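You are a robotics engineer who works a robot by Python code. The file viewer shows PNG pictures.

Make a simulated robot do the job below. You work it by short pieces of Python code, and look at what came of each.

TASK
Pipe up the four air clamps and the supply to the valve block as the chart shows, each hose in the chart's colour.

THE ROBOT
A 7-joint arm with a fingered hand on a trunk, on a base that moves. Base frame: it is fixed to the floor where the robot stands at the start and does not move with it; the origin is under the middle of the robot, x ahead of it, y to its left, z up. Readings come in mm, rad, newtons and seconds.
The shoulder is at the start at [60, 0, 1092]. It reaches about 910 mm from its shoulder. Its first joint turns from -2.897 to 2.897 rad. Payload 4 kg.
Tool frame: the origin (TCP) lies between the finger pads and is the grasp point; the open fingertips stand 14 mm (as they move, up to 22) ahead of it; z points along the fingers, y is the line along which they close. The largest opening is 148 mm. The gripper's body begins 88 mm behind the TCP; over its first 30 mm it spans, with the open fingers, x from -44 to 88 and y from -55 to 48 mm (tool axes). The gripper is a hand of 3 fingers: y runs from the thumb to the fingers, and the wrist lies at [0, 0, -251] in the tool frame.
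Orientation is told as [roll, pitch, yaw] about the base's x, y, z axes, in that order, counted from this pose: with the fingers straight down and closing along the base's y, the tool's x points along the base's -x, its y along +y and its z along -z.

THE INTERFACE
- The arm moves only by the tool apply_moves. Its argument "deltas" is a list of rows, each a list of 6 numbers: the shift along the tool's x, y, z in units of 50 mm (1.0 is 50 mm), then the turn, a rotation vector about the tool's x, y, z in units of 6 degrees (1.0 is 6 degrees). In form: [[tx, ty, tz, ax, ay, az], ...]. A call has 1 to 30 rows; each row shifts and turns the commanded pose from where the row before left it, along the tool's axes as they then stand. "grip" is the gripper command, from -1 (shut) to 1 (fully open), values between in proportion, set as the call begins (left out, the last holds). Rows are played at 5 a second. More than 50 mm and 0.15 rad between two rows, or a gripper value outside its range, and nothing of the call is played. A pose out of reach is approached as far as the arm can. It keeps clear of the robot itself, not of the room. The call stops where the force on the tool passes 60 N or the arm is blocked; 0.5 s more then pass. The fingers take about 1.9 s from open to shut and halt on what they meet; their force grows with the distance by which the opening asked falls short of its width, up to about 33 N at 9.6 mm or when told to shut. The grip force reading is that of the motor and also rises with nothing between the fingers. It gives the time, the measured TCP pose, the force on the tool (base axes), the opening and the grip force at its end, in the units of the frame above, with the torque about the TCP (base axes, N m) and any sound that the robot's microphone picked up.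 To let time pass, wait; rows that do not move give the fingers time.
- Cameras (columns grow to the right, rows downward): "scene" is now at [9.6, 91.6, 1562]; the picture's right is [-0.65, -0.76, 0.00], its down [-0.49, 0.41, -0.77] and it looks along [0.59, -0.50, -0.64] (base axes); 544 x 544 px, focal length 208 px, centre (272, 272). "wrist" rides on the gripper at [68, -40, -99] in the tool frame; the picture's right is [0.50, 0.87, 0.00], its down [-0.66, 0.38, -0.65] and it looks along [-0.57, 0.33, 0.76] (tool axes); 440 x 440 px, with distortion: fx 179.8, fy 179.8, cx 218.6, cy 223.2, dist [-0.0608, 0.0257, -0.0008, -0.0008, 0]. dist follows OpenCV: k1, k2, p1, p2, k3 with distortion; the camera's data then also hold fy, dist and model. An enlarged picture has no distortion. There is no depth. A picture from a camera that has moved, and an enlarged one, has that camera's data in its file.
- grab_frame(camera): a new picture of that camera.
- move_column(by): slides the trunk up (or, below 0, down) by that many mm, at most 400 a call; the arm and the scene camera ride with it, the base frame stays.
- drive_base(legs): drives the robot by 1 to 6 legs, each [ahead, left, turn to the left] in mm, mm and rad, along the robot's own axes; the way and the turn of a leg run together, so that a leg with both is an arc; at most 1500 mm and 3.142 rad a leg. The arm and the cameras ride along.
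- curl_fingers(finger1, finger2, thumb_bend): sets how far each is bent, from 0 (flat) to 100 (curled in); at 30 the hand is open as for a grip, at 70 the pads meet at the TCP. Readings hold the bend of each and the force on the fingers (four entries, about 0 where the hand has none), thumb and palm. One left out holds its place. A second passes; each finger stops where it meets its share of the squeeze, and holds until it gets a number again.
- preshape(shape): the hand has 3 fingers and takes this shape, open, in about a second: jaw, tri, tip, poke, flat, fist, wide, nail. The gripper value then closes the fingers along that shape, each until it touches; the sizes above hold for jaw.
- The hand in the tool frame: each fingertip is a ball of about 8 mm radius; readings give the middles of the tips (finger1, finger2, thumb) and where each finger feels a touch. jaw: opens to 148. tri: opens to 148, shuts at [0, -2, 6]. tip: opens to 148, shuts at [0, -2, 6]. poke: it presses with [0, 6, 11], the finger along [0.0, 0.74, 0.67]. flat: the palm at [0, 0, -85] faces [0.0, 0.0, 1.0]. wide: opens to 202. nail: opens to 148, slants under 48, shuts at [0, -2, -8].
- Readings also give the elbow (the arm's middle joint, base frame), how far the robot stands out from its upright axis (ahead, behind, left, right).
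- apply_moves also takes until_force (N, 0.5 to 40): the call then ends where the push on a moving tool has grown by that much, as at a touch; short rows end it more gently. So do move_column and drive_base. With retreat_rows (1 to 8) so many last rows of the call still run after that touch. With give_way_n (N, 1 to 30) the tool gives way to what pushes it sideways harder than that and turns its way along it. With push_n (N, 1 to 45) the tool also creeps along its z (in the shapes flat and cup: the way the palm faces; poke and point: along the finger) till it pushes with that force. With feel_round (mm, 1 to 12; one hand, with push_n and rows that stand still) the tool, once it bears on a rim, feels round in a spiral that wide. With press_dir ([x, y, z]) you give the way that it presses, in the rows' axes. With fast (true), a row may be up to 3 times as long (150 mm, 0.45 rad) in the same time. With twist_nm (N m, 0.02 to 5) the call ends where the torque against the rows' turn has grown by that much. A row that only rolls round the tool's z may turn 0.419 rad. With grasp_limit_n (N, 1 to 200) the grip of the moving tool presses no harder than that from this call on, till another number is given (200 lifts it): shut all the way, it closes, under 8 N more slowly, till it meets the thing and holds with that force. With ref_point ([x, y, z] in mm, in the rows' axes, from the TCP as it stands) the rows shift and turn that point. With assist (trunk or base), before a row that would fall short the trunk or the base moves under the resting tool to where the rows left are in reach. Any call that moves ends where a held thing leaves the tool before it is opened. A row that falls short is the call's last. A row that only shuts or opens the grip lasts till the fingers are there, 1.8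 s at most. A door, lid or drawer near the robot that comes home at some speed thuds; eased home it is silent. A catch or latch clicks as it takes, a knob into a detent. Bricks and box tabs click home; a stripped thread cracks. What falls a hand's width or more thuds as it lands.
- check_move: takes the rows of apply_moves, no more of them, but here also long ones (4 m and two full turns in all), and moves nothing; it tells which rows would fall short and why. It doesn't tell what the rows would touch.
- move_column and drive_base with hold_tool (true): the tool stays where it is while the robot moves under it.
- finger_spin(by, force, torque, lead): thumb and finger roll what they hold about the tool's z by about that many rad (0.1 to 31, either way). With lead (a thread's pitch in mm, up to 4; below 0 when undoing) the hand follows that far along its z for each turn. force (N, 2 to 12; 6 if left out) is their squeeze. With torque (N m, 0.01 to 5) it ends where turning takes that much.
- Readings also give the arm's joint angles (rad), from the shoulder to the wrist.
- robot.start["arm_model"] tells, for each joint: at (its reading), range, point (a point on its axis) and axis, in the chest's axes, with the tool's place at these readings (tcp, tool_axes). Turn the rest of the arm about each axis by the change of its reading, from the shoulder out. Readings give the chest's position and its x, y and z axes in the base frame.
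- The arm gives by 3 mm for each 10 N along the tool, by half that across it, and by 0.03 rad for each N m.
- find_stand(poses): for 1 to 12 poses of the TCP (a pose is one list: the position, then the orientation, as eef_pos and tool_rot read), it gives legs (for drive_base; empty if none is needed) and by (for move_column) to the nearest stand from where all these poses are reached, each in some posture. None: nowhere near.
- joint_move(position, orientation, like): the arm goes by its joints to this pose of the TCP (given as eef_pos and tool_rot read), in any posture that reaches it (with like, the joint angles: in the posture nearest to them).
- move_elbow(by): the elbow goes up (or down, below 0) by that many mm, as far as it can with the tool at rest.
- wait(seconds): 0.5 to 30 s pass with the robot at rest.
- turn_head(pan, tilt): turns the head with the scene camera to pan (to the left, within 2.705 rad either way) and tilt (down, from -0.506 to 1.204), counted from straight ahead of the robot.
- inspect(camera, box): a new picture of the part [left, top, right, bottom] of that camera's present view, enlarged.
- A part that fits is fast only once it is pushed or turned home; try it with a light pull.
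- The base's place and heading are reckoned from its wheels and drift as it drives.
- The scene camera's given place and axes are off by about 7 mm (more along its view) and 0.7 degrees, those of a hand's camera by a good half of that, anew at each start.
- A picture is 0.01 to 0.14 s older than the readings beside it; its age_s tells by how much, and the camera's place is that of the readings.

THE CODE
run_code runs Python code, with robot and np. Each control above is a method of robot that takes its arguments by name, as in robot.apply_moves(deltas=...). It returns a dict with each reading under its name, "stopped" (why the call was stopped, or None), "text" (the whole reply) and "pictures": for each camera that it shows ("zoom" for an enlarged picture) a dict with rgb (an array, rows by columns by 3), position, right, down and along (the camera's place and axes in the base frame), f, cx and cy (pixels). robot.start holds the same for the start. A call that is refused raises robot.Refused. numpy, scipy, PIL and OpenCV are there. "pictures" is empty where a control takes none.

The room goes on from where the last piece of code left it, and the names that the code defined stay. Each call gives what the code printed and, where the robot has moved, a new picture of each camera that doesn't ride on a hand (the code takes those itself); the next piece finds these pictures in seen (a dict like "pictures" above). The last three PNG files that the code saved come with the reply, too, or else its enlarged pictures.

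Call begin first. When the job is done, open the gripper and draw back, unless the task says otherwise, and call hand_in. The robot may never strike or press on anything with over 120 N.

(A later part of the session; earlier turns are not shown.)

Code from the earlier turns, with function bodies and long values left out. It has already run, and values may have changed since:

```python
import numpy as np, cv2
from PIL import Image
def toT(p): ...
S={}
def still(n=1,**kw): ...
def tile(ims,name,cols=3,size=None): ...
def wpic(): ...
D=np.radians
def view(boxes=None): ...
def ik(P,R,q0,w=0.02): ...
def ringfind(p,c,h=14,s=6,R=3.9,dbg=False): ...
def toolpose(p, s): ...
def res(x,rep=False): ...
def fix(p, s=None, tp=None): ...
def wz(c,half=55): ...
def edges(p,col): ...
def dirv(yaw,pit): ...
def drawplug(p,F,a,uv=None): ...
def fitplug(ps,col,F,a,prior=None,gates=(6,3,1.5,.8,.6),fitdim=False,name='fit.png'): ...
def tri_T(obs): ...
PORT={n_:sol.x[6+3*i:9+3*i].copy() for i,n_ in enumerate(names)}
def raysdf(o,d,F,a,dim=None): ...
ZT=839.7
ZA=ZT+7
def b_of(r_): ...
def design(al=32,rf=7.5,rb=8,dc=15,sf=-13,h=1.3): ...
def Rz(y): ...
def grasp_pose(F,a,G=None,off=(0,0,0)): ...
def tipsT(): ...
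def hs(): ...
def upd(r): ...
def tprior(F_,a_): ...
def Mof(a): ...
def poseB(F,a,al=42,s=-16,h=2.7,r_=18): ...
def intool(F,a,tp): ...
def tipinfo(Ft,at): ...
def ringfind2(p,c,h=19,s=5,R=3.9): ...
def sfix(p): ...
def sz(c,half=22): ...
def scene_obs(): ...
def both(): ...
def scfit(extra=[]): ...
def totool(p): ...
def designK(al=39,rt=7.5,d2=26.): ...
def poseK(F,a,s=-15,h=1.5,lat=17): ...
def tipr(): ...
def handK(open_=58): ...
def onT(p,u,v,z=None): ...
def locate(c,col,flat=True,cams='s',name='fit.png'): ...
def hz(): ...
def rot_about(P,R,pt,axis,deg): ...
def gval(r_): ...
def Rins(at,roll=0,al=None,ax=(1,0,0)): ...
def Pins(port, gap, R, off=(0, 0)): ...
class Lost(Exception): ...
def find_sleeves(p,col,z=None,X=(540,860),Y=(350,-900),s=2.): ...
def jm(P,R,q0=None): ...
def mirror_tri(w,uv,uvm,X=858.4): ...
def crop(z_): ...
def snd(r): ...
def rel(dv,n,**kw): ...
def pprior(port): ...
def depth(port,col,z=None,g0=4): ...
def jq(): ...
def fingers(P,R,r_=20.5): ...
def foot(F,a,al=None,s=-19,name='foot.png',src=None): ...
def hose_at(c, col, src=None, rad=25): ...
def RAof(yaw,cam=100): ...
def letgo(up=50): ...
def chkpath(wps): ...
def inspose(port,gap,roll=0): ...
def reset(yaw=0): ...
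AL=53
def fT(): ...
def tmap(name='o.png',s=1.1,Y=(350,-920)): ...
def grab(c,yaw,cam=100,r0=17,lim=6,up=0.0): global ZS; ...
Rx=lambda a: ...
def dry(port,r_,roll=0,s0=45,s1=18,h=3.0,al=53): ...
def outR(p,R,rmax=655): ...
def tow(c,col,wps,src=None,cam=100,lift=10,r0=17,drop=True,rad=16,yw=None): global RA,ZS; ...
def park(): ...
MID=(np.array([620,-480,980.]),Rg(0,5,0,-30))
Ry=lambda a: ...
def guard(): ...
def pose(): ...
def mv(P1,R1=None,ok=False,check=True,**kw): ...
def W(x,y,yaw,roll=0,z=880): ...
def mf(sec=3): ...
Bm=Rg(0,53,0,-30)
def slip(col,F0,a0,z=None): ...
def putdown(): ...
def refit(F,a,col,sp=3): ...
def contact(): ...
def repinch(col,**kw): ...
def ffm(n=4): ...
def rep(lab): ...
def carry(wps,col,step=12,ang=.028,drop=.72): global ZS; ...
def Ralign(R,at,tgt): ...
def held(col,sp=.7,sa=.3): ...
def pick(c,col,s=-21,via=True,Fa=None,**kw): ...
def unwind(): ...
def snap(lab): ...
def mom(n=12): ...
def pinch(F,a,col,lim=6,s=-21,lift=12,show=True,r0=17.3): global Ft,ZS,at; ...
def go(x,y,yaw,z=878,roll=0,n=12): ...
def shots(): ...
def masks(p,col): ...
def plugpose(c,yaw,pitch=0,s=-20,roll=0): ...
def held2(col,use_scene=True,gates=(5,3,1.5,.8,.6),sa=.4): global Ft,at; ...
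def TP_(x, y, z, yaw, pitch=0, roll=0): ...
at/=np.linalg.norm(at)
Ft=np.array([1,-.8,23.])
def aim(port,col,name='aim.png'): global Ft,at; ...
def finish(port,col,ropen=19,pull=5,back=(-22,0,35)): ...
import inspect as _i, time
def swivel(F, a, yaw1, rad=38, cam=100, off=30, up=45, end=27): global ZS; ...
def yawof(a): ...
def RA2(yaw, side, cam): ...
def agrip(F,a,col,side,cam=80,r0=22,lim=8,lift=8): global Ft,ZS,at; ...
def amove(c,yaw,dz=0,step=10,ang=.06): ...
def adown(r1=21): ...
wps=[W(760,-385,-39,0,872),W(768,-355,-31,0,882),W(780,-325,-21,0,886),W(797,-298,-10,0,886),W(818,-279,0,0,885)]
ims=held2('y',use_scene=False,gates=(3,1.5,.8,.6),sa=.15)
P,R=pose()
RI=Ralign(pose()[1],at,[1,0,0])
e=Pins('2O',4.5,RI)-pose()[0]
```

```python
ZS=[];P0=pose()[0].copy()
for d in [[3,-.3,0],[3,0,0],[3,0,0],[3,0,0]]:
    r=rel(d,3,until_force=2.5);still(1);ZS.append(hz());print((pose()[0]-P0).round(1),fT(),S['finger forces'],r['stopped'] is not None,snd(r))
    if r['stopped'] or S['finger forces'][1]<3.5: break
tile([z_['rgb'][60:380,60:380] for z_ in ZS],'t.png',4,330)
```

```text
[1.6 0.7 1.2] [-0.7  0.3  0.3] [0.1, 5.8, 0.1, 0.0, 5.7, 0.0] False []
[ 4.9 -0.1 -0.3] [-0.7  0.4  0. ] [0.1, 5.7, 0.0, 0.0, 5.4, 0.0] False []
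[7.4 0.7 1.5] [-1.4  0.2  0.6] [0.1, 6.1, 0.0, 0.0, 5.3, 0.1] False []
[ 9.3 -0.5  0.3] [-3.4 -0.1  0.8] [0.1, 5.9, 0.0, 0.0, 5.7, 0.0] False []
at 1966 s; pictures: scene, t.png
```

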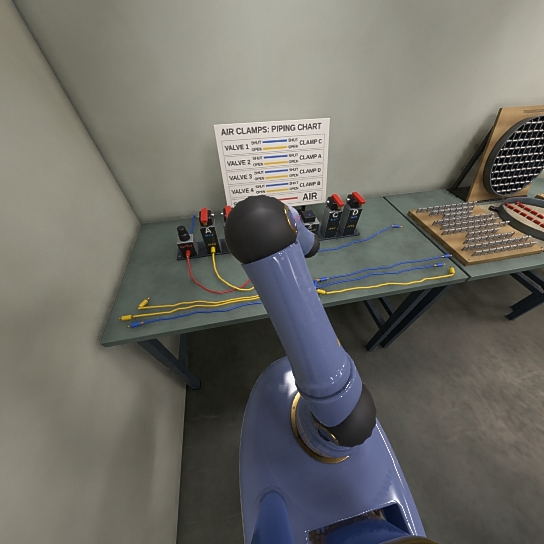

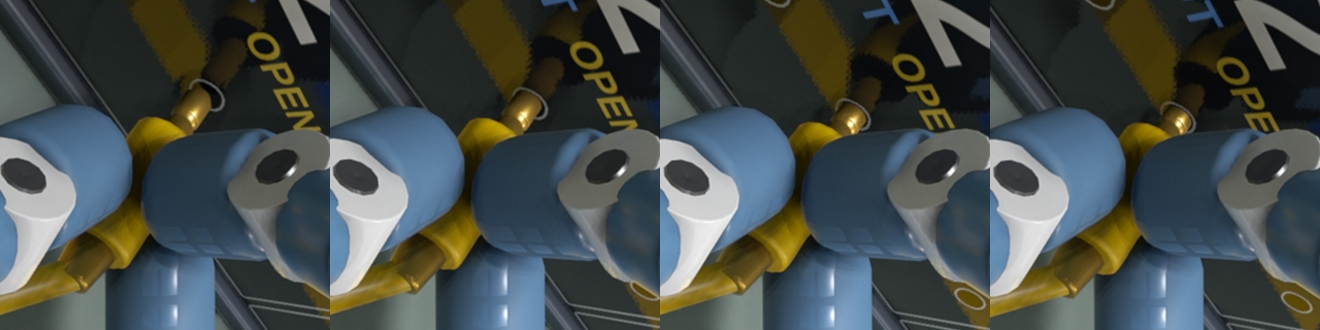

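```python
ZS=[]
for d in [[2,0,0],[2,0,0],[2,0,0]]:
    r=rel(d,2,until_force=2.5);still(1);ZS.append(hz());print((pose()[0]-P0).round(1),fT(),S['finger forces'],S.get('touch'),r['stopped'] is not None,snd(r))
    depth('2O','y',ZS[-1],7)
    if r['stopped'] or S['finger forces'][1]<4 or fT()[0]<-5: break
tile([z_['rgb'][60:380,60:380] for z_ in ZS],'t.png',4,330)
```

```text
[12.5 -0.3  1.3] [-3.6 -0.7  0.3] [0.0, 5.9, 0.1, 0.1, 5.6, 0.0] [None, [-11.4, 2.0, 5.5], [-4.5, -9.8, 5.2]] False []
gap 4.9 off [-0.4  0.2] axis [ 1.     0.009 -0.011] [56] 0.117
[12.9  0.1  1.3] [-4.4 -0.1 -0.2] [0.0, 5.6, 0.1, 0.1, 5.2, 0.0] [None, [-11.3, 1.8, 6.4], [-3.6, -10.6, 5.6]] False []
gap 5.0 off [-0.1 -0. ] axis [ 1.     0.005 -0.001] [53] 0.113
[14.4  0.9  2.6] [-6.3  0.4  0.1] [0.0, 5.5, 0.0, 0.1, 4.9, 0.0] [None, [-11.2, 1.5, 6.2], [-3.9, -9.2, 5.7]] False []
gap 4.7 off [0.  0.3] axis [ 1.     0.011 -0.015] [58] 0.114
at 1969 s; pictures: scene, t.png
```

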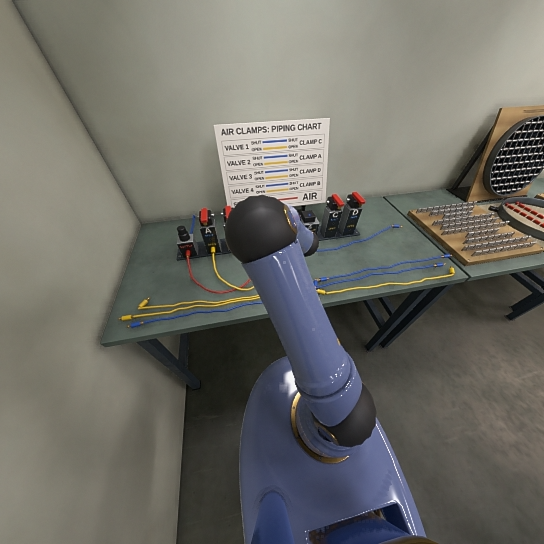

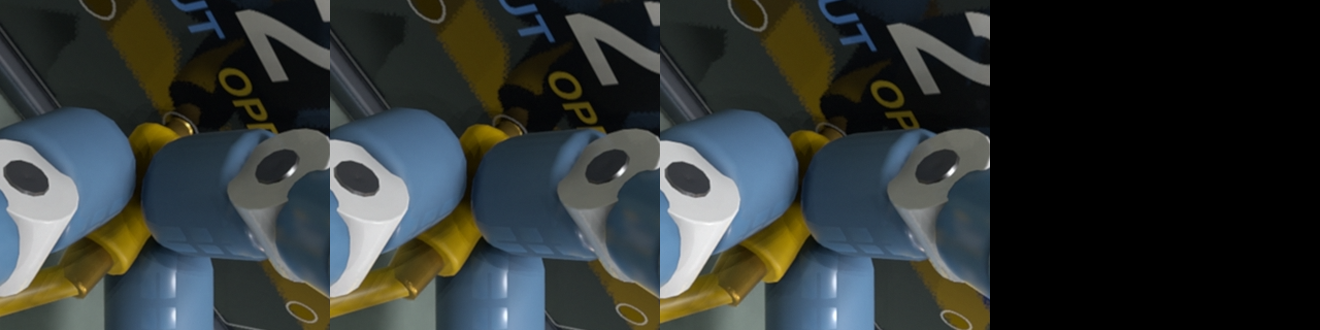

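```python
def regripB(port,col,g0=5):
    global ZS
    f=fT()[0]
    if f<-3: rel([f*.3,0,0],2)
    still(1,grip=gval(19.5),grasp_limit_n=200);still(1);z=hz();F_,a_,im=depth(port,col,z,g0);ZS=[z]
    g=np.clip(PORT[port][0]-F_[0],0,9);Fp=PORT[port]-[g,0,0]
    P_,R_=poseB(Fp,np.array([1.,0,0]),58,s=-30,h=-2.5,r_=13)
    mv(P_,R_,step=3,ang=.03,until_force=3);e=P_-pose()[0]
    if np.linalg.norm(e)>1.2: rel(e*.6,1)
    ZS.append(hz());still(1,grip=-1,grasp_limit_n=200);still(2);print(S['finger forces'],((tipsT()-Fp)).round(1).tolist(),fT());ZS.append(hz())
def pushhome(port,col,n=6,fmax=26):
    P0=pose()[0].copy();ok=False
    for i in range(n):
        r=rel([3,0,0],3,until_force=10);s_=snd(r);r2=still(1);s_+=snd(r2);print((pose()[0]-P0).round(1),fT(),S['finger forces'],s_)
        if s_: ok=True;break
        if fT()[0]<-fmax: break
    ZS.append(hz());tile([z_['rgb'][60:380,60:380] for z_ in ZS],'t.png',4,330);return ok
regripB('2O','y');ok=pushhome('2O','y')
```

```text
gap 5.3 off [0.3 0.4] axis [ 1.    -0.003  0.017] [163] 0.095
[3.3, 3.9, 0.0, 0.0, 4.4, 0.0] [[-24.0, 0.3, 12.7], [-30.5, -11.2, -1.2], [-30.3, 10.6, 0.2]] [-1.4  0.6 -0.2]
[0.9 0.  0.3] [-7.3  0.1  0.9] [2.9, 5.5, 0.0, 0.1, 7.0, 0.0] []
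[ 4.3 -0.   0.3] [-10.3   1.    0.1] [3.1, 7.0, 0.0, 0.0, 8.9, 0.0] []
[ 6.8 -0.3  0.7] [-9.5  1.1  0.4] [2.6, 6.6, 0.0, 0.0, 8.7, 0.1] ['heard: snap']
at 1979 s; pictures: scene, t.png
```

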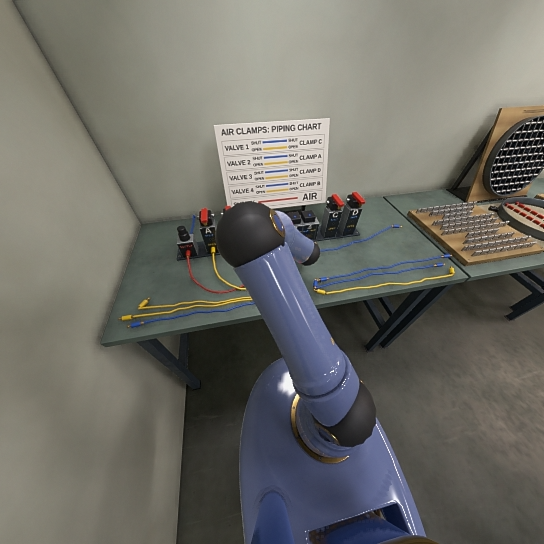

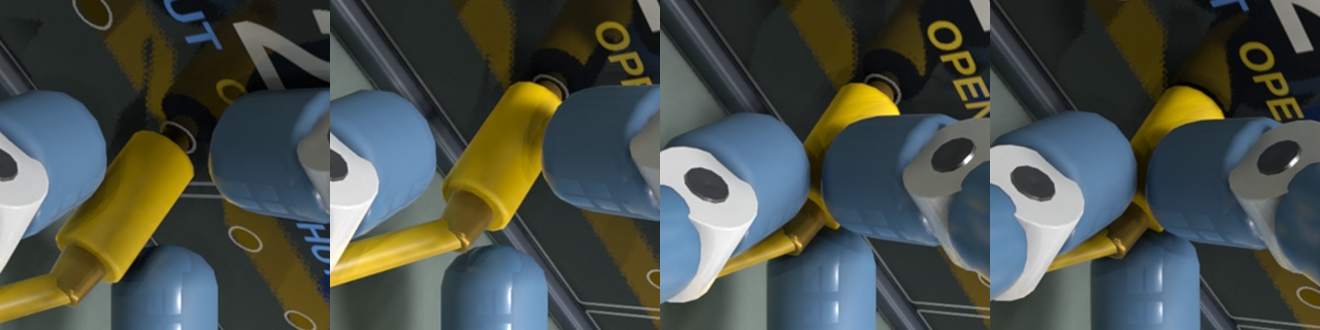

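```python
def finishB(port,col,test=True):
    rel([min(fT()[0],0)*.3,0,0],2);still(1,grip=gval(18),grasp_limit_n=200);still(1)
    if test:
        P_,R_=poseB(PORT[port],np.array([1.,0,0]),58,s=-22,h=0,r_=15.5);mv(P_,R_,step=3,until_force=3)
        still(1,grip=gval(12),grasp_limit_n=7);still(2);P0=pose()[0].copy();out=[]
        for i in range(4):
            rel([-1.2,0,0],1);still(2);out.append((round(float(pose()[0][0]-P0[0]),1),float(fT()[0])))
            if fT()[0]>3.5 or S['finger forces'][1]<2: break
        print('pull',out,S['finger forces']);rel([1,0,0],1)
        still(1,grip=gval(19),grasp_limit_n=200);still(1)
    rel([-8,0,7],3,until_force=4);still(1);z=hz();F,a,im=depth(port,col,z,.5)
    r=rel([-20,0,40],6,until_force=5);print('back',r['stopped'],fT())
    Image.fromarray(im[60:760,100:800]).resize((500,500)).save('aim.png');return PORT[port][0]-F[0]
finishB('2O','y')
unwind();park();zs=tmap(Y=(350,-950),s=1.0)
```

```text
pull [(-0.2, 2.2), (-0.4, 2.9), (-0.4, 4.7)] [1.4, 6.0, 0.1, 0.1, 5.9, 0.0]
gap 1.2 off [0.9 0. ] axis [ 0.999 -0.034 -0.014] [142] 0.101
back None [-0.   0.6 -1.2]
jm [0.55 0.03 0.06 1.78 0.09 1.18 0.54] [0.279, 0.024, -0.206, 1.787, 0.094, 1.175, 0.534] None
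at 2003 s; pictures: scene, aim.png, o.png
```

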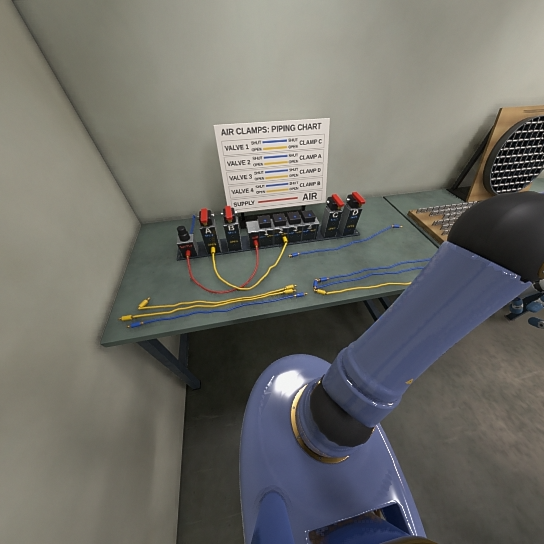

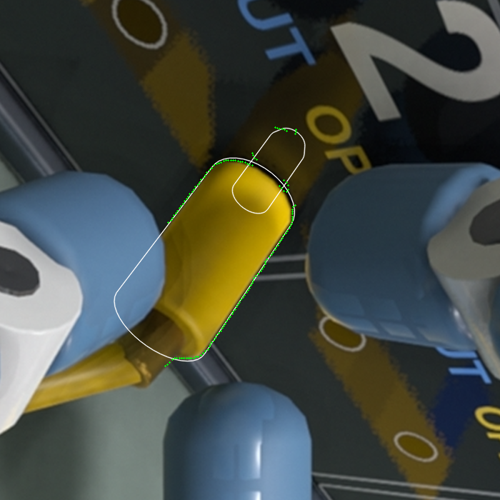

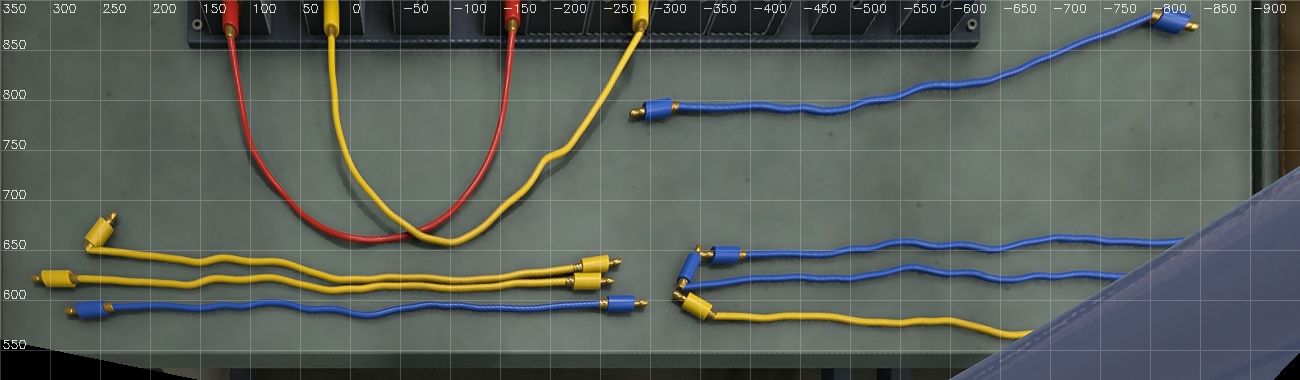

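```python
F,a=locate((787,-295),'b',name=None);F=F+[1.2,0,0]
o=foot(F,a,s=-21)
P_,R_=poseB(F,a,AL,s=-21,h=2,r_=17.3)
print(chkpath([MID,(P_+[0,0,75],R_),(P_,R_)]))
```

```text
plug [ 785.3 -292.6  846.7] yaw 98.0 pitch 0.0 [119] 0.159
every row is in reach
at 2003 s; pictures: scene, foot.png
```

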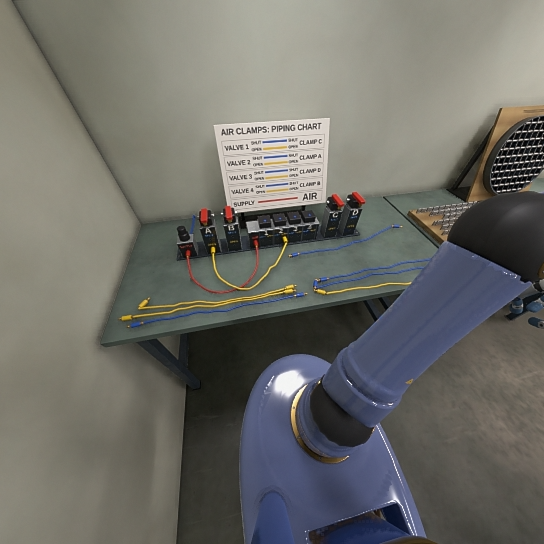

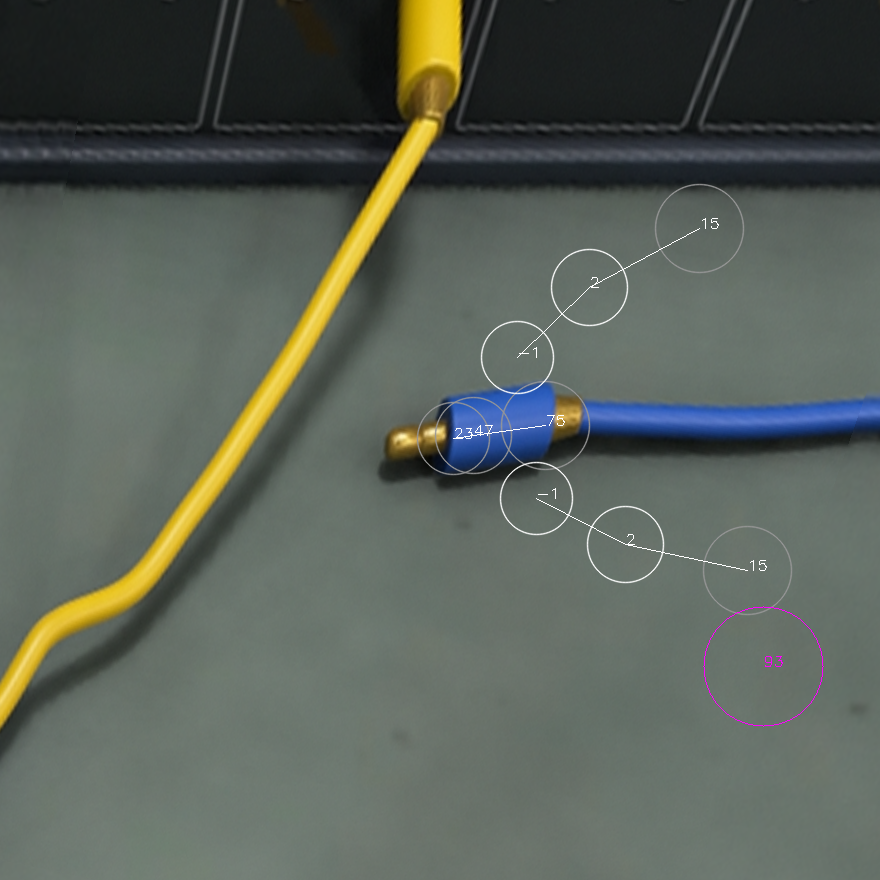

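```python
mv(*MID);agrip(F,a,'b',+1,cam=130)
```

```text
refit [-0.7 -0.1 -0. ] [-0.115  0.993 -0.001] [177] 0.186
down [-1.5  0.9  0.5] [[19.1, 9.7, 14.8], None, None]
bend [67.0, 70.0, 65.0] ff [5.5, 3.5, 0.1, 0.0, 7.2, 0.0] gf 8.8 tips [[12.9, 7.9, 5.0], [-8.3, 5.7, 3.9], [-0.8, -16.9, 6.2]] touch [[11.8, 2.1, 6.1], [-6.5, 0.8, 5.9], [-0.3, -11.4, 6.8]]
bend [67.0, 71.0, 65.0] ff [5.6, 3.1, 0.0, 0.0, 7.1, 0.0] gf 7.9 tips [[12.6, 8.0, 4.4], [-6.6, 6.0, 2.9], [-0.8, -16.9, 6.2]] touch [[9.2, 2.8, 6.0], [-6.7, 0.9, 6.1], [0.4, -12.6, 7.1]]
at 2027 s; pictures: scene, t.png
```

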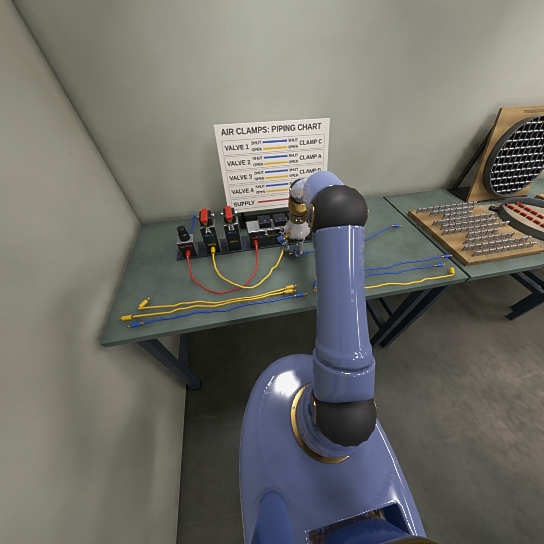

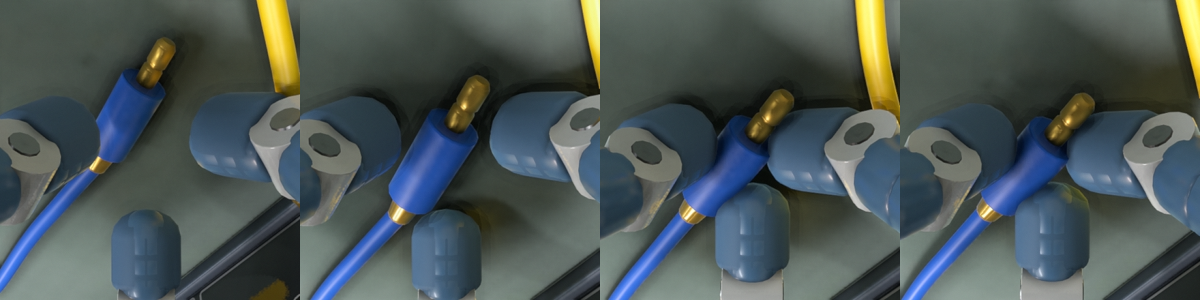

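```python
ZS=[hz()]
amove((755,-308),97,dz=8);ZS.append(hz())
for c,yw in [((745,-305),77),((745,-305),57),((745,-305),37)]:
    amove(c,yw);ZS.append(hz())
print(mom(20))
tile([z_['rgb'] for z_ in ZS],'t.png',5,280)
```

```text
(755, -308) 97 -15 [0.2, 0.1, -0.4] [5.3, 3.3, 0.0, 0.0, 6.9, 0.0]
(745, -305) 77 20 [0.4, -0.2, -0.4] [3.3, 3.0, 0.0, 0.0, 4.9, 0.1]
(745, -305) 57 2 [-0.3, -0.3, -0.5] [3.1, 3.1, 0.0, 0.0, 5.1, 0.0]
(745, -305) 37 12 [0.2, 0.1, -0.1] [2.9, 3.1, 0.1, 0.0, 5.0, 0.0]
{'Mz': 19, 'Mp': 0, 'F': [0.1, 0.1, -0.2], 'ff': 4.1}
at 2047 s; pictures: scene, t.png
```

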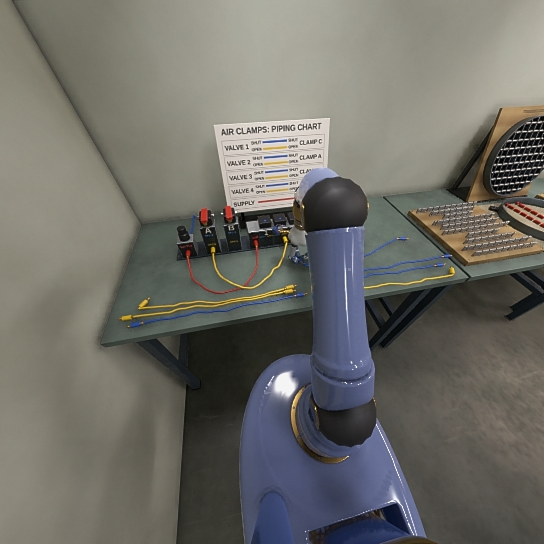

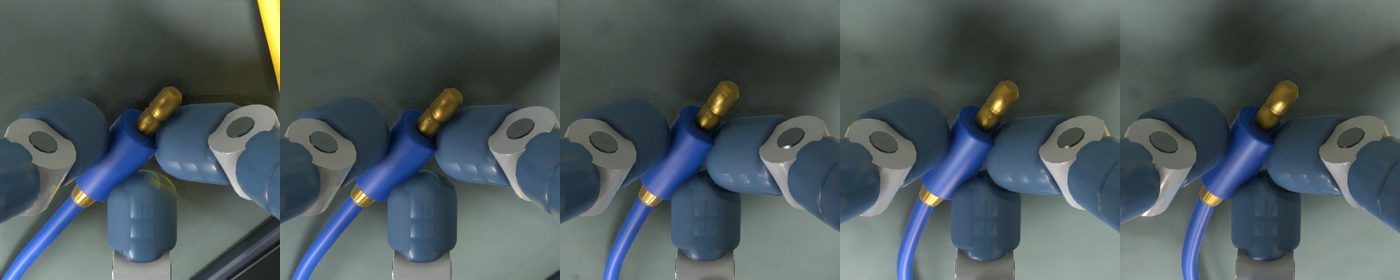

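```python
P,R=pose();ZS=[hz()];ws=[wpic()]
mv([P[0],P[1],ZT+21],R,step=6,until_force=3);r=rel([0,0,-8],4,until_force=2);print(pose()[0],S['finger forces']);ZS.append(hz());ws.append(wpic())
still(1,grip=gval(17.5),grasp_limit_n=200);still(2);hs();ZS.append(hz());ws.append(wpic())
still(1,grip=gval(21));still(2);hs();ZS.append(hz());ws.append(wpic())
tile([z_['rgb'] for z_ in ZS]+[w_['rgb'][110:440,50:380] for w_ in ws],'t.png',4,340)
```

```text
[ 747.657 -307.554  855.4  ] [3.3, 4.3, 0.1, 0.0, 6.3, 0.0]
bend [65.0, 64.0, 65.0] ff [0.1, 0.6, 0.0, 0.0, 1.0, 0.0] gf 0.0 tips [[14.4, 8.7, 6.2], [-17.0, 9.2, 6.0], [-0.2, -18.3, 5.9]] touch [None, [-13.1, 3.9, 8.6], [1.1, -10.8, 7.8]]
bend [66.0, 66.0, 64.0] ff [0.0, 0.6, 0.0, 0.0, 1.0, 0.1] gf 1.0 tips [[14.5, 7.8, 5.6], [-14.5, 9.0, 5.0], [0.2, -17.7, 5.9]] touch [None, [-13.8, 1.7, 8.1], [1.5, -11.5, 8.2]]
at 2053 s; pictures: scene, t.png
```

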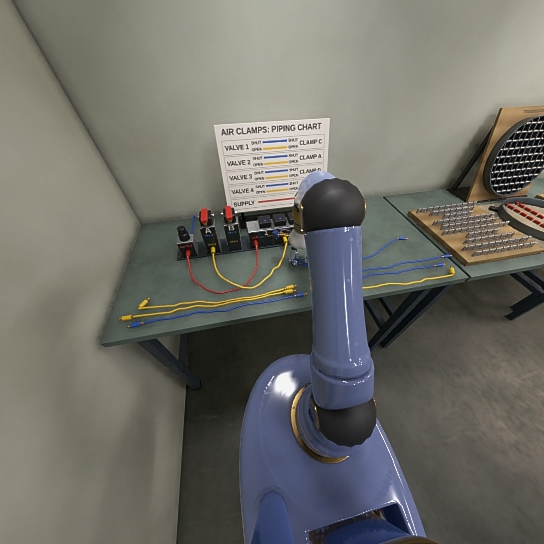

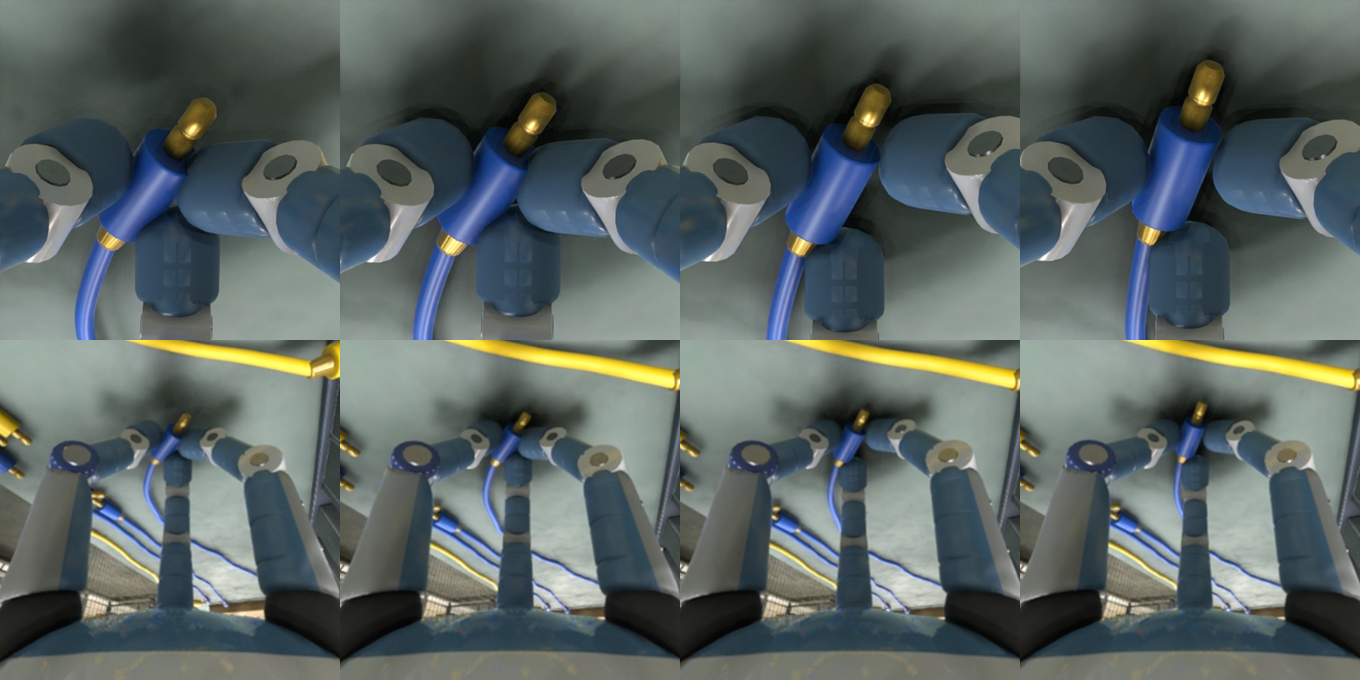

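```python
still(2);hs();print(S['opening'] if 'opening' in S else [k for k in S]);ZS=[hz()]
still(1,grip=gval(27),grasp_limit_n=200);still(2);hs();ZS.append(hz())
rel([0,0,30],4);ZS.append(hz());w=wpic()
tile([z_['rgb'] for z_ in ZS]+[w['rgb']],'t.png',4,340)
```

```text
bend [66.0, 66.0, 64.0] ff [0.1, 0.5, 0.0, 0.0, 0.9, 0.0] gf 0.8 tips [[14.5, 7.6, 4.5], [-14.5, 9.0, 5.0], [-0.2, -18.8, 6.6]] touch [None, [-14.7, 1.5, 8.3], [0.6, -11.6, 8.5]]
['stopped', 'text', 'time', 'eef_pos', 'tool_rot', 'force', 'mean force', 'moment', 'gripper_width', 'grasp_force', 'shape', 'bend', 'finger forces', 'fingertips', 'touch', 'joint angles', 'elbow', "joints allow a turn about the tool's z of", 'trunk travel left (down, up)', 'robot x, y, heading', 'stands out', 'chest position', 'chest axes', 'head pan, tilt']
bend [60.0, 60.0, 60.0] ff [0.2, 0.2, 0.1, 0.0, 0.0, 0.0] gf 0.1 tips [[23.1, 13.1, 6.1], [-23.8, 13.1, 6.4], [-0.1, -27.0, 6.1]] touch None
at 2057 s; pictures: scene, t.png
```

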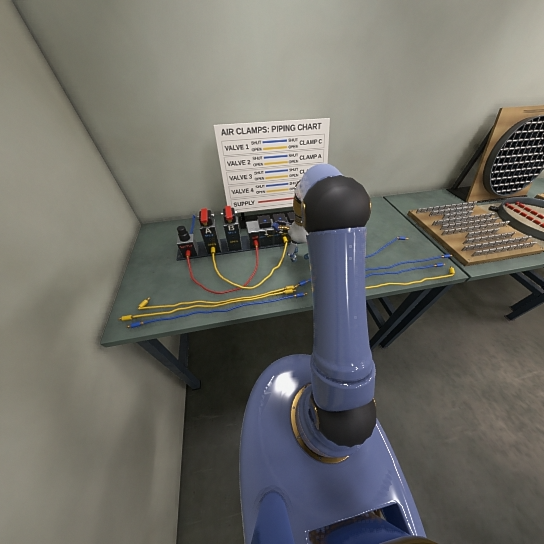

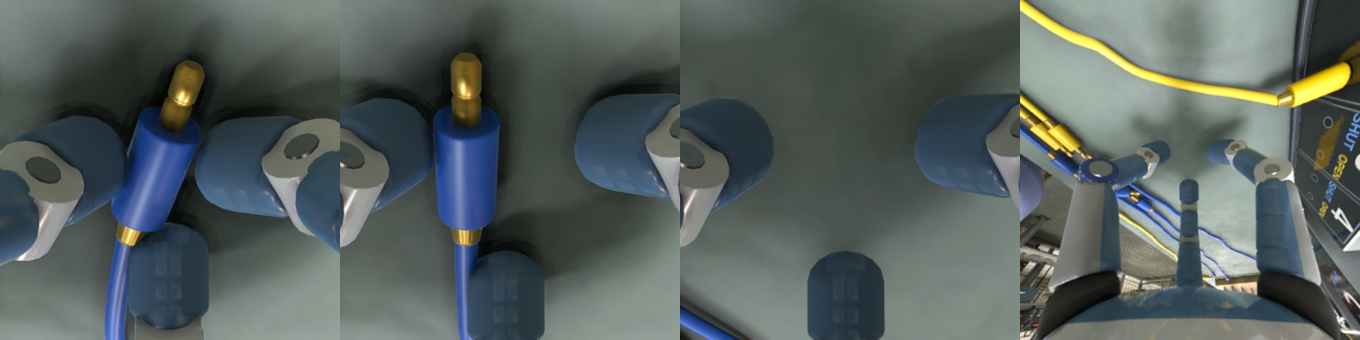

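```python
park();zs=tmap(Y=(100,-950),s=1.3)
```

```text
at 2061 s; pictures: scene, o.png
```

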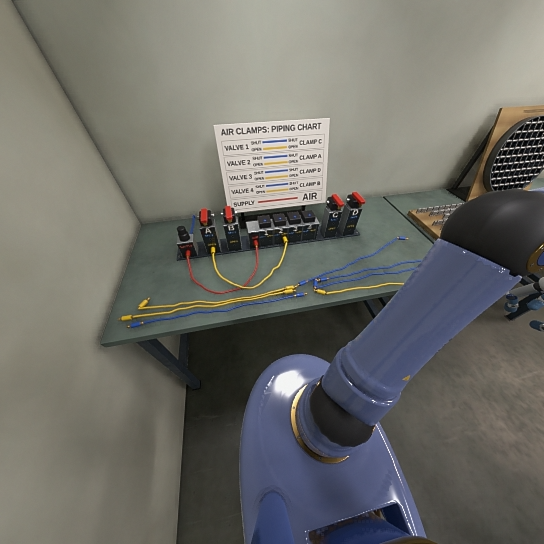

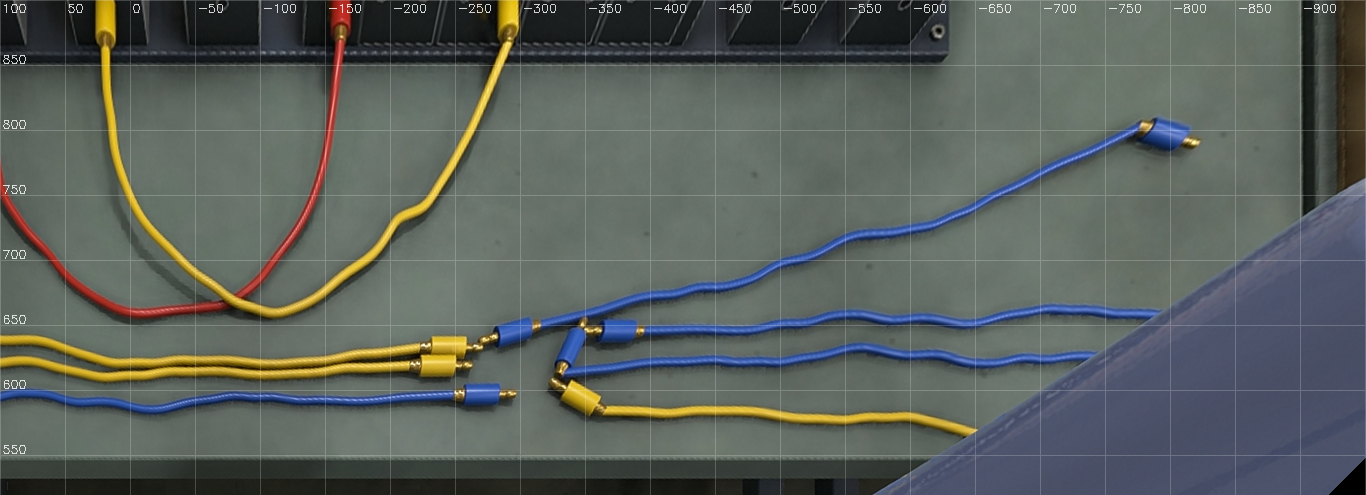

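```python
F,a=locate((640,-283),'b',name=None);F=F+[1.2,0,0]
mv(*MID);agrip(F,a,'b',+1,cam=130,r0=21.5)
c0=F-13.1*a;y0=yawof(a)
amove((680,-297),y0-4,dz=4);amove((715,-298),y0-8);amove((722,-298),y0-9);print(mom(24))
```

```text
plug [ 638.7 -281.5  846.7] yaw 105.4 pitch -0.0 [148] 0.214
refit [-2.6  1.4 -0.1] [-0.235  0.972  0.   ] [202] 0.198
down [0.4 0.1 0.6] [None, [-16.6, 9.1, 14.6], None]
bend [69.0, 68.0, 65.0] ff [2.2, 4.5, 0.0, 0.1, 5.9, 0.1] gf 7.6 tips [[10.6, 6.7, 3.3], [-10.6, 7.2, 4.9], [0.1, -14.8, 4.0]] touch [[8.6, 0.9, 5.5], [-6.6, 3.0, 5.6], [1.5, -11.3, 6.6]]
bend [67.0, 67.0, 67.0] ff [0.0, 0.1, 0.1, 0.0, 0.0, 0.0] gf 0.1 tips [[11.7, 7.0, 6.5], [-12.1, 7.3, 5.9], [0.4, -14.1, 5.8]] touch None
(680, -297) 101.36728334329045 -5 [0.2, -0.1, -0.1] [0.0, 0.1, 0.1, 0.0, 0.0, 0.0]
(715, -298) 97.36728334329045 -10 [-0.3, 0.1, -0.3] [0.0, 0.0, 0.0, 0.0, 0.1, 0.0]
(722, -298) 96.36728334329045 3 [-0.0, 0.0, -0.2] [0.1, 0.0, 0.0, 0.0, 0.0, 0.1]
{'Mz': -2, 'Mp': -1, 'F': [0.0, -0.1, -0.1], 'ff': 0.0}
at 2092 s; pictures: scene, t.png
```

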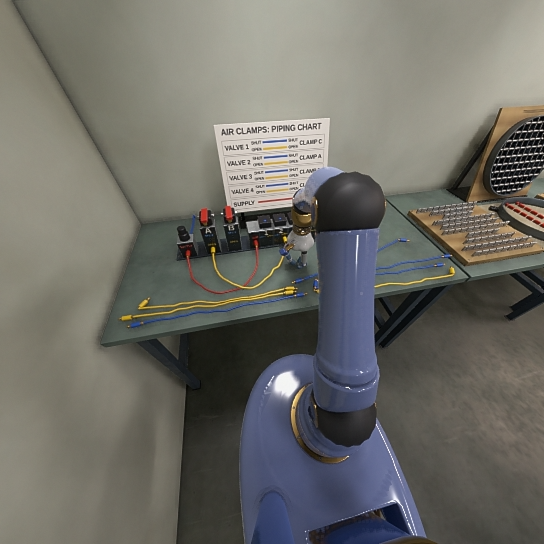

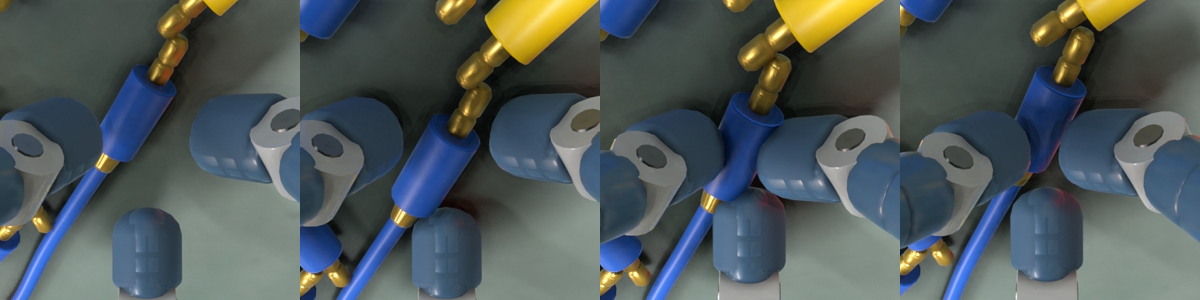

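```python
print(S['shape'])
def agrip(F,a,col,side,cam=80,r0=22,lim=8,lift=8,s=-13.1):
    global ZS,Ft,at
    yw=yawof(a);RA=RA2(yw,side,cam);n_=np.array([-a[1],a[0],0]);c=F+s*a
    PA=c-side*n_*5.0;PA[2]=ZT+15.3
    still(1,grip=gval(r0),grasp_limit_n=200);P=pose()[0]
    if P[2]<880: mv([P[0],P[1],890])
    if np.linalg.norm((P-PA)[:2])>110: mv([min(PA[0],790),PA[1],925],RA)
    mv(PA+[0,0,22],RA)
    F,a,z=refit(F,a,col);ZS=[z];yw=yawof(a);RA=RA2(yw,side,cam);n_=np.array([-a[1],a[0],0]);PA=F+s*a-side*n_*4.0;PA[2]=ZT+15.3
    mv(PA+[0,0,15],RA,step=3,until_force=4);e=PA-pose()[0];e[2]=0
    if np.linalg.norm(e)>1: rel(e*.6,1)
    r=rel([0,0,-20],8,until_force=2);dz=(pose()[0]-PA).round(1);print('down',dz,S.get('touch'),fT())
    if not r['stopped'] or dz[2]>3.2: raise Lost('no table touch %s'%dz)
    ZS.append(hz())
    still(1,grip=gval(15),grasp_limit_n=3.5);still(1);rel([0,0,-3],3,until_force=1.5);hs();print((pose()[0]-PA).round(1));ZS.append(hz());Ft,at=intool(F,a,pose())
    rel([0,0,lift],4);still(1)
    if sum(x>.5 for x in S['finger forces'])>=2: still(1,grip=gval(13),grasp_limit_n=lim);still(2)
    hs();ZS.append(hz());tile([z_['rgb'] for z_ in ZS],'t.png',4,300)
    if sum(x>.5 for x in S['finger forces'])<2: raise Lost('not lifted')
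rel([0,0,30],3);still(1,grip=gval(21.5),grasp_limit_n=200)
Fg=F+[-2.6,3,0];mv(np.r_[(Fg-13*a)[:2]+[5,1],ZT+45],RA2(yawof(a),1,130));still(1);w=hz()
F,a,inf=fitplug([w],'b',Fg,a,prior=tprior,gates=(5,3,1.5,.8),name=None);print(F.round(1),yawof(a),inf['n'],inf['rms'])
Image.fromarray(inf['ims'][0]).resize((600,600)).save('fit.png')
```

```text
jaw
[ 638.9 -281.7  846.7] 111.43793293946963 [43] 0.202
at 2095 s; pictures: scene, fit.png
```

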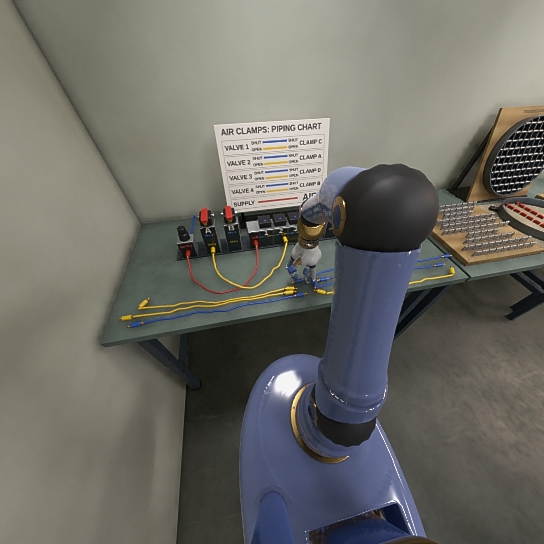

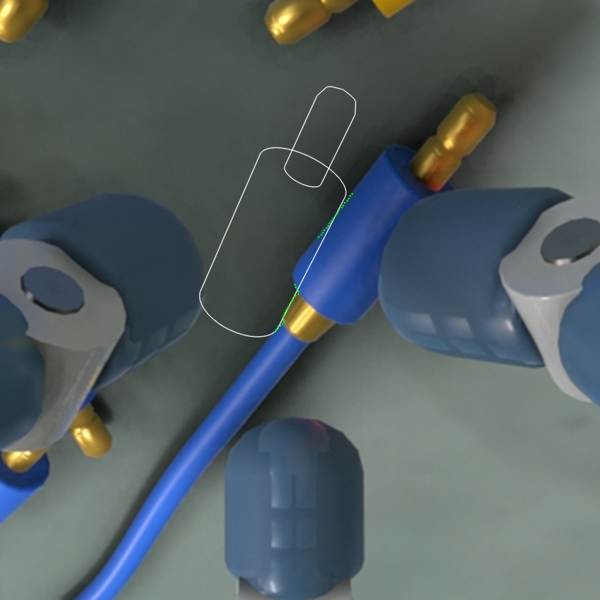

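```python
def search(w,col,F,a,lat=24,ax=12,dy=20):
    uv,d,o=edges(w,col);best=[]
    for dyaw in np.arange(-dy,dy+1,5):
        a_=Rz(D(dyaw))@a;n_=np.array([-a_[1],a_[0],0])
        for l in np.arange(-lat,lat+1,2.):
            for s_ in np.arange(-ax,ax+1,3.):
                F_=F-13*a+13*a_+l*n_+s_*a_;sd,s=raysdf(o,d[::3],F_,a_,None)
                best.append((np.sum(np.exp(-sd**2/1.5)*(s>-31))-.7*np.sum((sd<-3)&(s>-26)),F_,a_))
    b=max(best,key=lambda x:x[0]);F_,a_,inf=fitplug([w],col,b[1],b[2],prior=tprior,gates=(2.5,1.5,.8),name=None)
    print('search',F_.round(1),round(yawof(a_),1),inf['n'],inf['rms']);return F_,a_,inf['ims'][0]
t0=time.time();F,a,im=search(w,'b',Fg,Rz(D(-8))@a);print(time.time()-t0);Image.fromarray(im).resize((500,500)).save('fit.png')
```

```text
search [ 652.2 -268.9  846.7] 101.4 [167] 0.132
2.884110689163208
at 2095 s; pictures: fit.png
```

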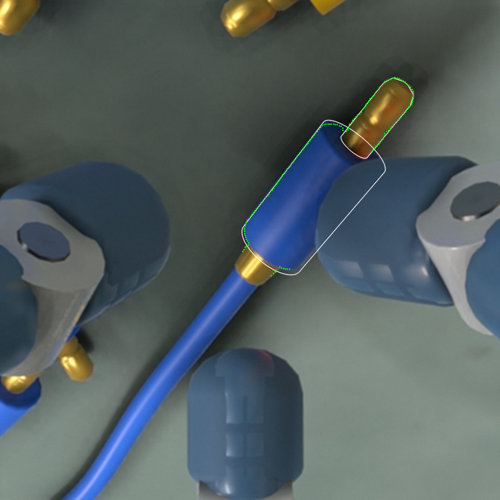

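```python
agrip(F,a,'b',+1,cam=130,r0=21.5)
y0=yawof(a)
amove((685,-288),y0-3,dz=2);amove((715,-292),y0-6);print(mom(24));ZS.append(hz());tile([z_['rgb'] for z_ in ZS],'t.png',5,270)
```

```text
refit [-0.7  0.5 -0.1] [-0.166  0.986  0.001] [214] 0.197
down [ 1.5 -0.6 -0.2] [[19.1, 7.7, 14.9], [-17.7, 9.5, 15.0], None] [-0.2  0.5  1.6]
bend [66.0, 66.0, 65.0] ff [0.7, 3.3, 0.0, 0.0, 3.8, 0.0] gf 3.4 tips [[13.6, 7.8, 4.5], [-14.0, 7.8, 5.6], [0.0, -16.6, 6.6]] touch [[12.8, 2.5, 5.9], [-9.2, 3.5, 6.2], [1.4, -11.4, 7.1]]
[ 1.2 -0.6 -0.1]
bend [67.0, 66.0, 65.0] ff [2.1, 5.0, 0.0, 0.1, 6.1, 0.1] gf 5.8 tips [[12.6, 6.8, 4.9], [-13.1, 8.1, 5.2], [0.0, -16.6, 6.6]] touch [[12.4, 1.9, 7.3], [-10.3, 2.7, 6.2], [0.4, -10.7, 7.0]]
(685, -288) 98.42281521508261 0 [-0.1, 0.1, -0.2] [2.0, 5.1, 0.0, 0.0, 6.3, 0.0]
(715, -292) 95.42281521508261 -17 [0.0, -0.1, -0.2] [2.2, 5.0, 0.0, 0.0, 6.4, 0.0]
{'Mz': 2, 'Mp': 1, 'F': [-0.1, 0.1, -0.0], 'ff': 6.0}
at 2119 s; pictures: scene, t.png
```

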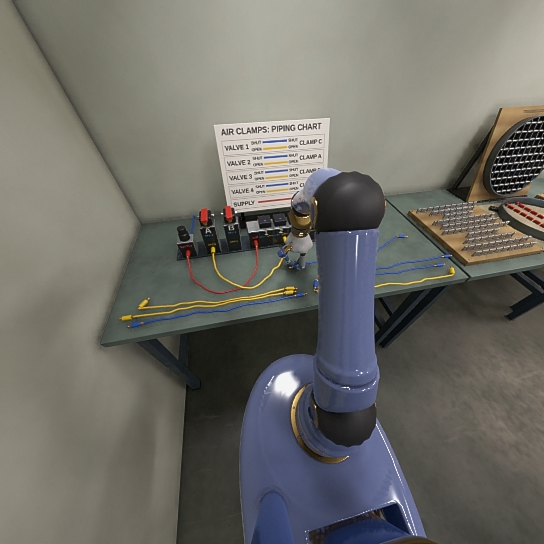

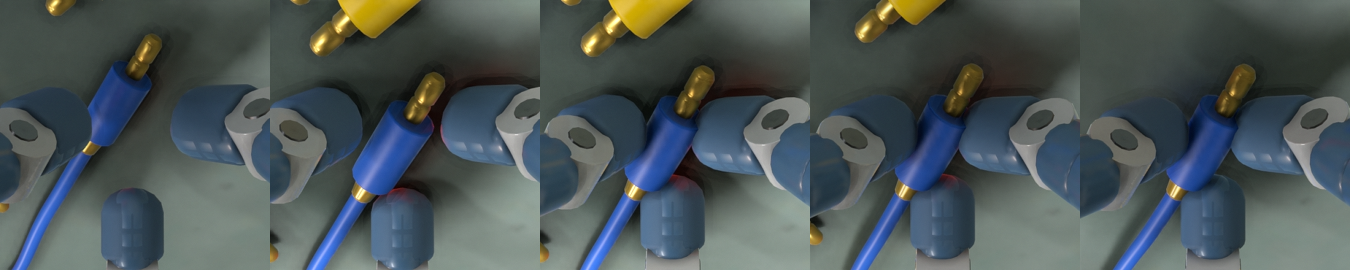

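```python
def lay(col):
    z=adown(r1=22);P,R=pose();Fg=P+R@Ft;Fg[2]=ZA;ag=R@at;ag[2]=0;ag/=np.linalg.norm(ag)
    still(2);w=hz();F,a,im=search(w,col,Fg,ag,lat=16,ax=6,dy=10);Image.fromarray(im).resize((440,440)).save('fit.png');return F,a
amove((712,-318),y0-6)
F,a=lay('b')
P_,R_=poseB(F,a,AL,s=-21,h=2,r_=17.3);print(chkpath([(pose()[0]+[0,0,45],pose()[1]),(P_+[0,0,75],R_),(P_,R_)]),S['joint angles'])
```

```text
(712, -318) 95.42281521508261 -5 [-0.1, 0.1, -0.4] [1.7, 5.6, 0.0, 0.1, 6.5, 0.0]
search [ 714.  -304.7  846.6] 96.7 [230] 0.179
every row is in reach [0.119, 0.466, -0.094, 1.672, 0.045, 1.004, -0.321]
at 2127 s; pictures: scene, fit.png
```

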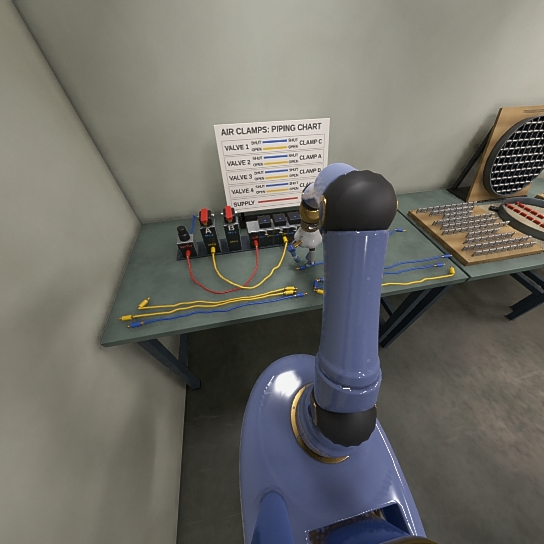

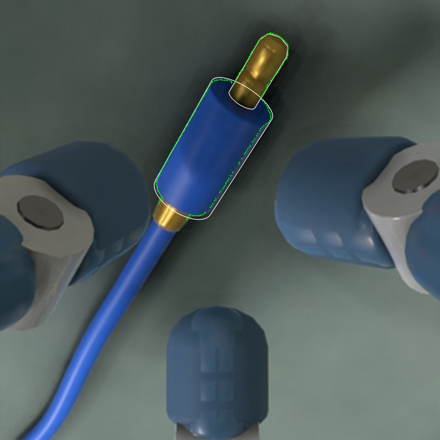

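```python
Fk,ak=F.copy(),a.copy()
mv([652,-372,ZT+52]);still(1,grip=gval(30));still(1);w=hz()
Fr,ar,im=search(w,'b',np.array([648,-362,ZA]),np.array([0,1.,0]),lat=8,ax=9,dy=10);Image.fromarray(im).resize((440,440)).save('fit.png')
rel([20,20,30],3)
F,a=pick(None,'b',via=False,Fa=(Fk,ak));print(toT(S['elbow']).round(0))
```

```text
search [ 641.8 -360.1  846.6] 93.1 [216] 0.21
refit [-0.2  1.  -0. ] [-0.087  0.996  0.002] [162] 0.193
down [-0.5 -0.4  1.2] eased 0 [-0.5 -0.4  1.2] [0.0, 0.4, 0.0, 0.0, 0.8, 0.1] [None, [-20.1, 6.9, 10.6], [-5.7, -17.9, 14.7]]
closed [0.0, 2.1, 0.0, 0.0, 2.2, 0.0] 2.5 [[-11.9, -0.3, 20.7], [-21.4, -12.0, 5.6], [-22.3, 14.1, 5.2]]
held [0.5, 4.4, 0.1, 0.1, 4.7, 0.1] [72.0, 67.0, 66.0]
[ 1.4  1.7 25. ] [0.519 0.3   0.8  ] [0.637, 0.888, 0.155, 1.302, 0.6, 1.578, -1.297]
[ 484. -396. 1178.]
at 2144 s; pictures: scene, fit.png, t.png
```

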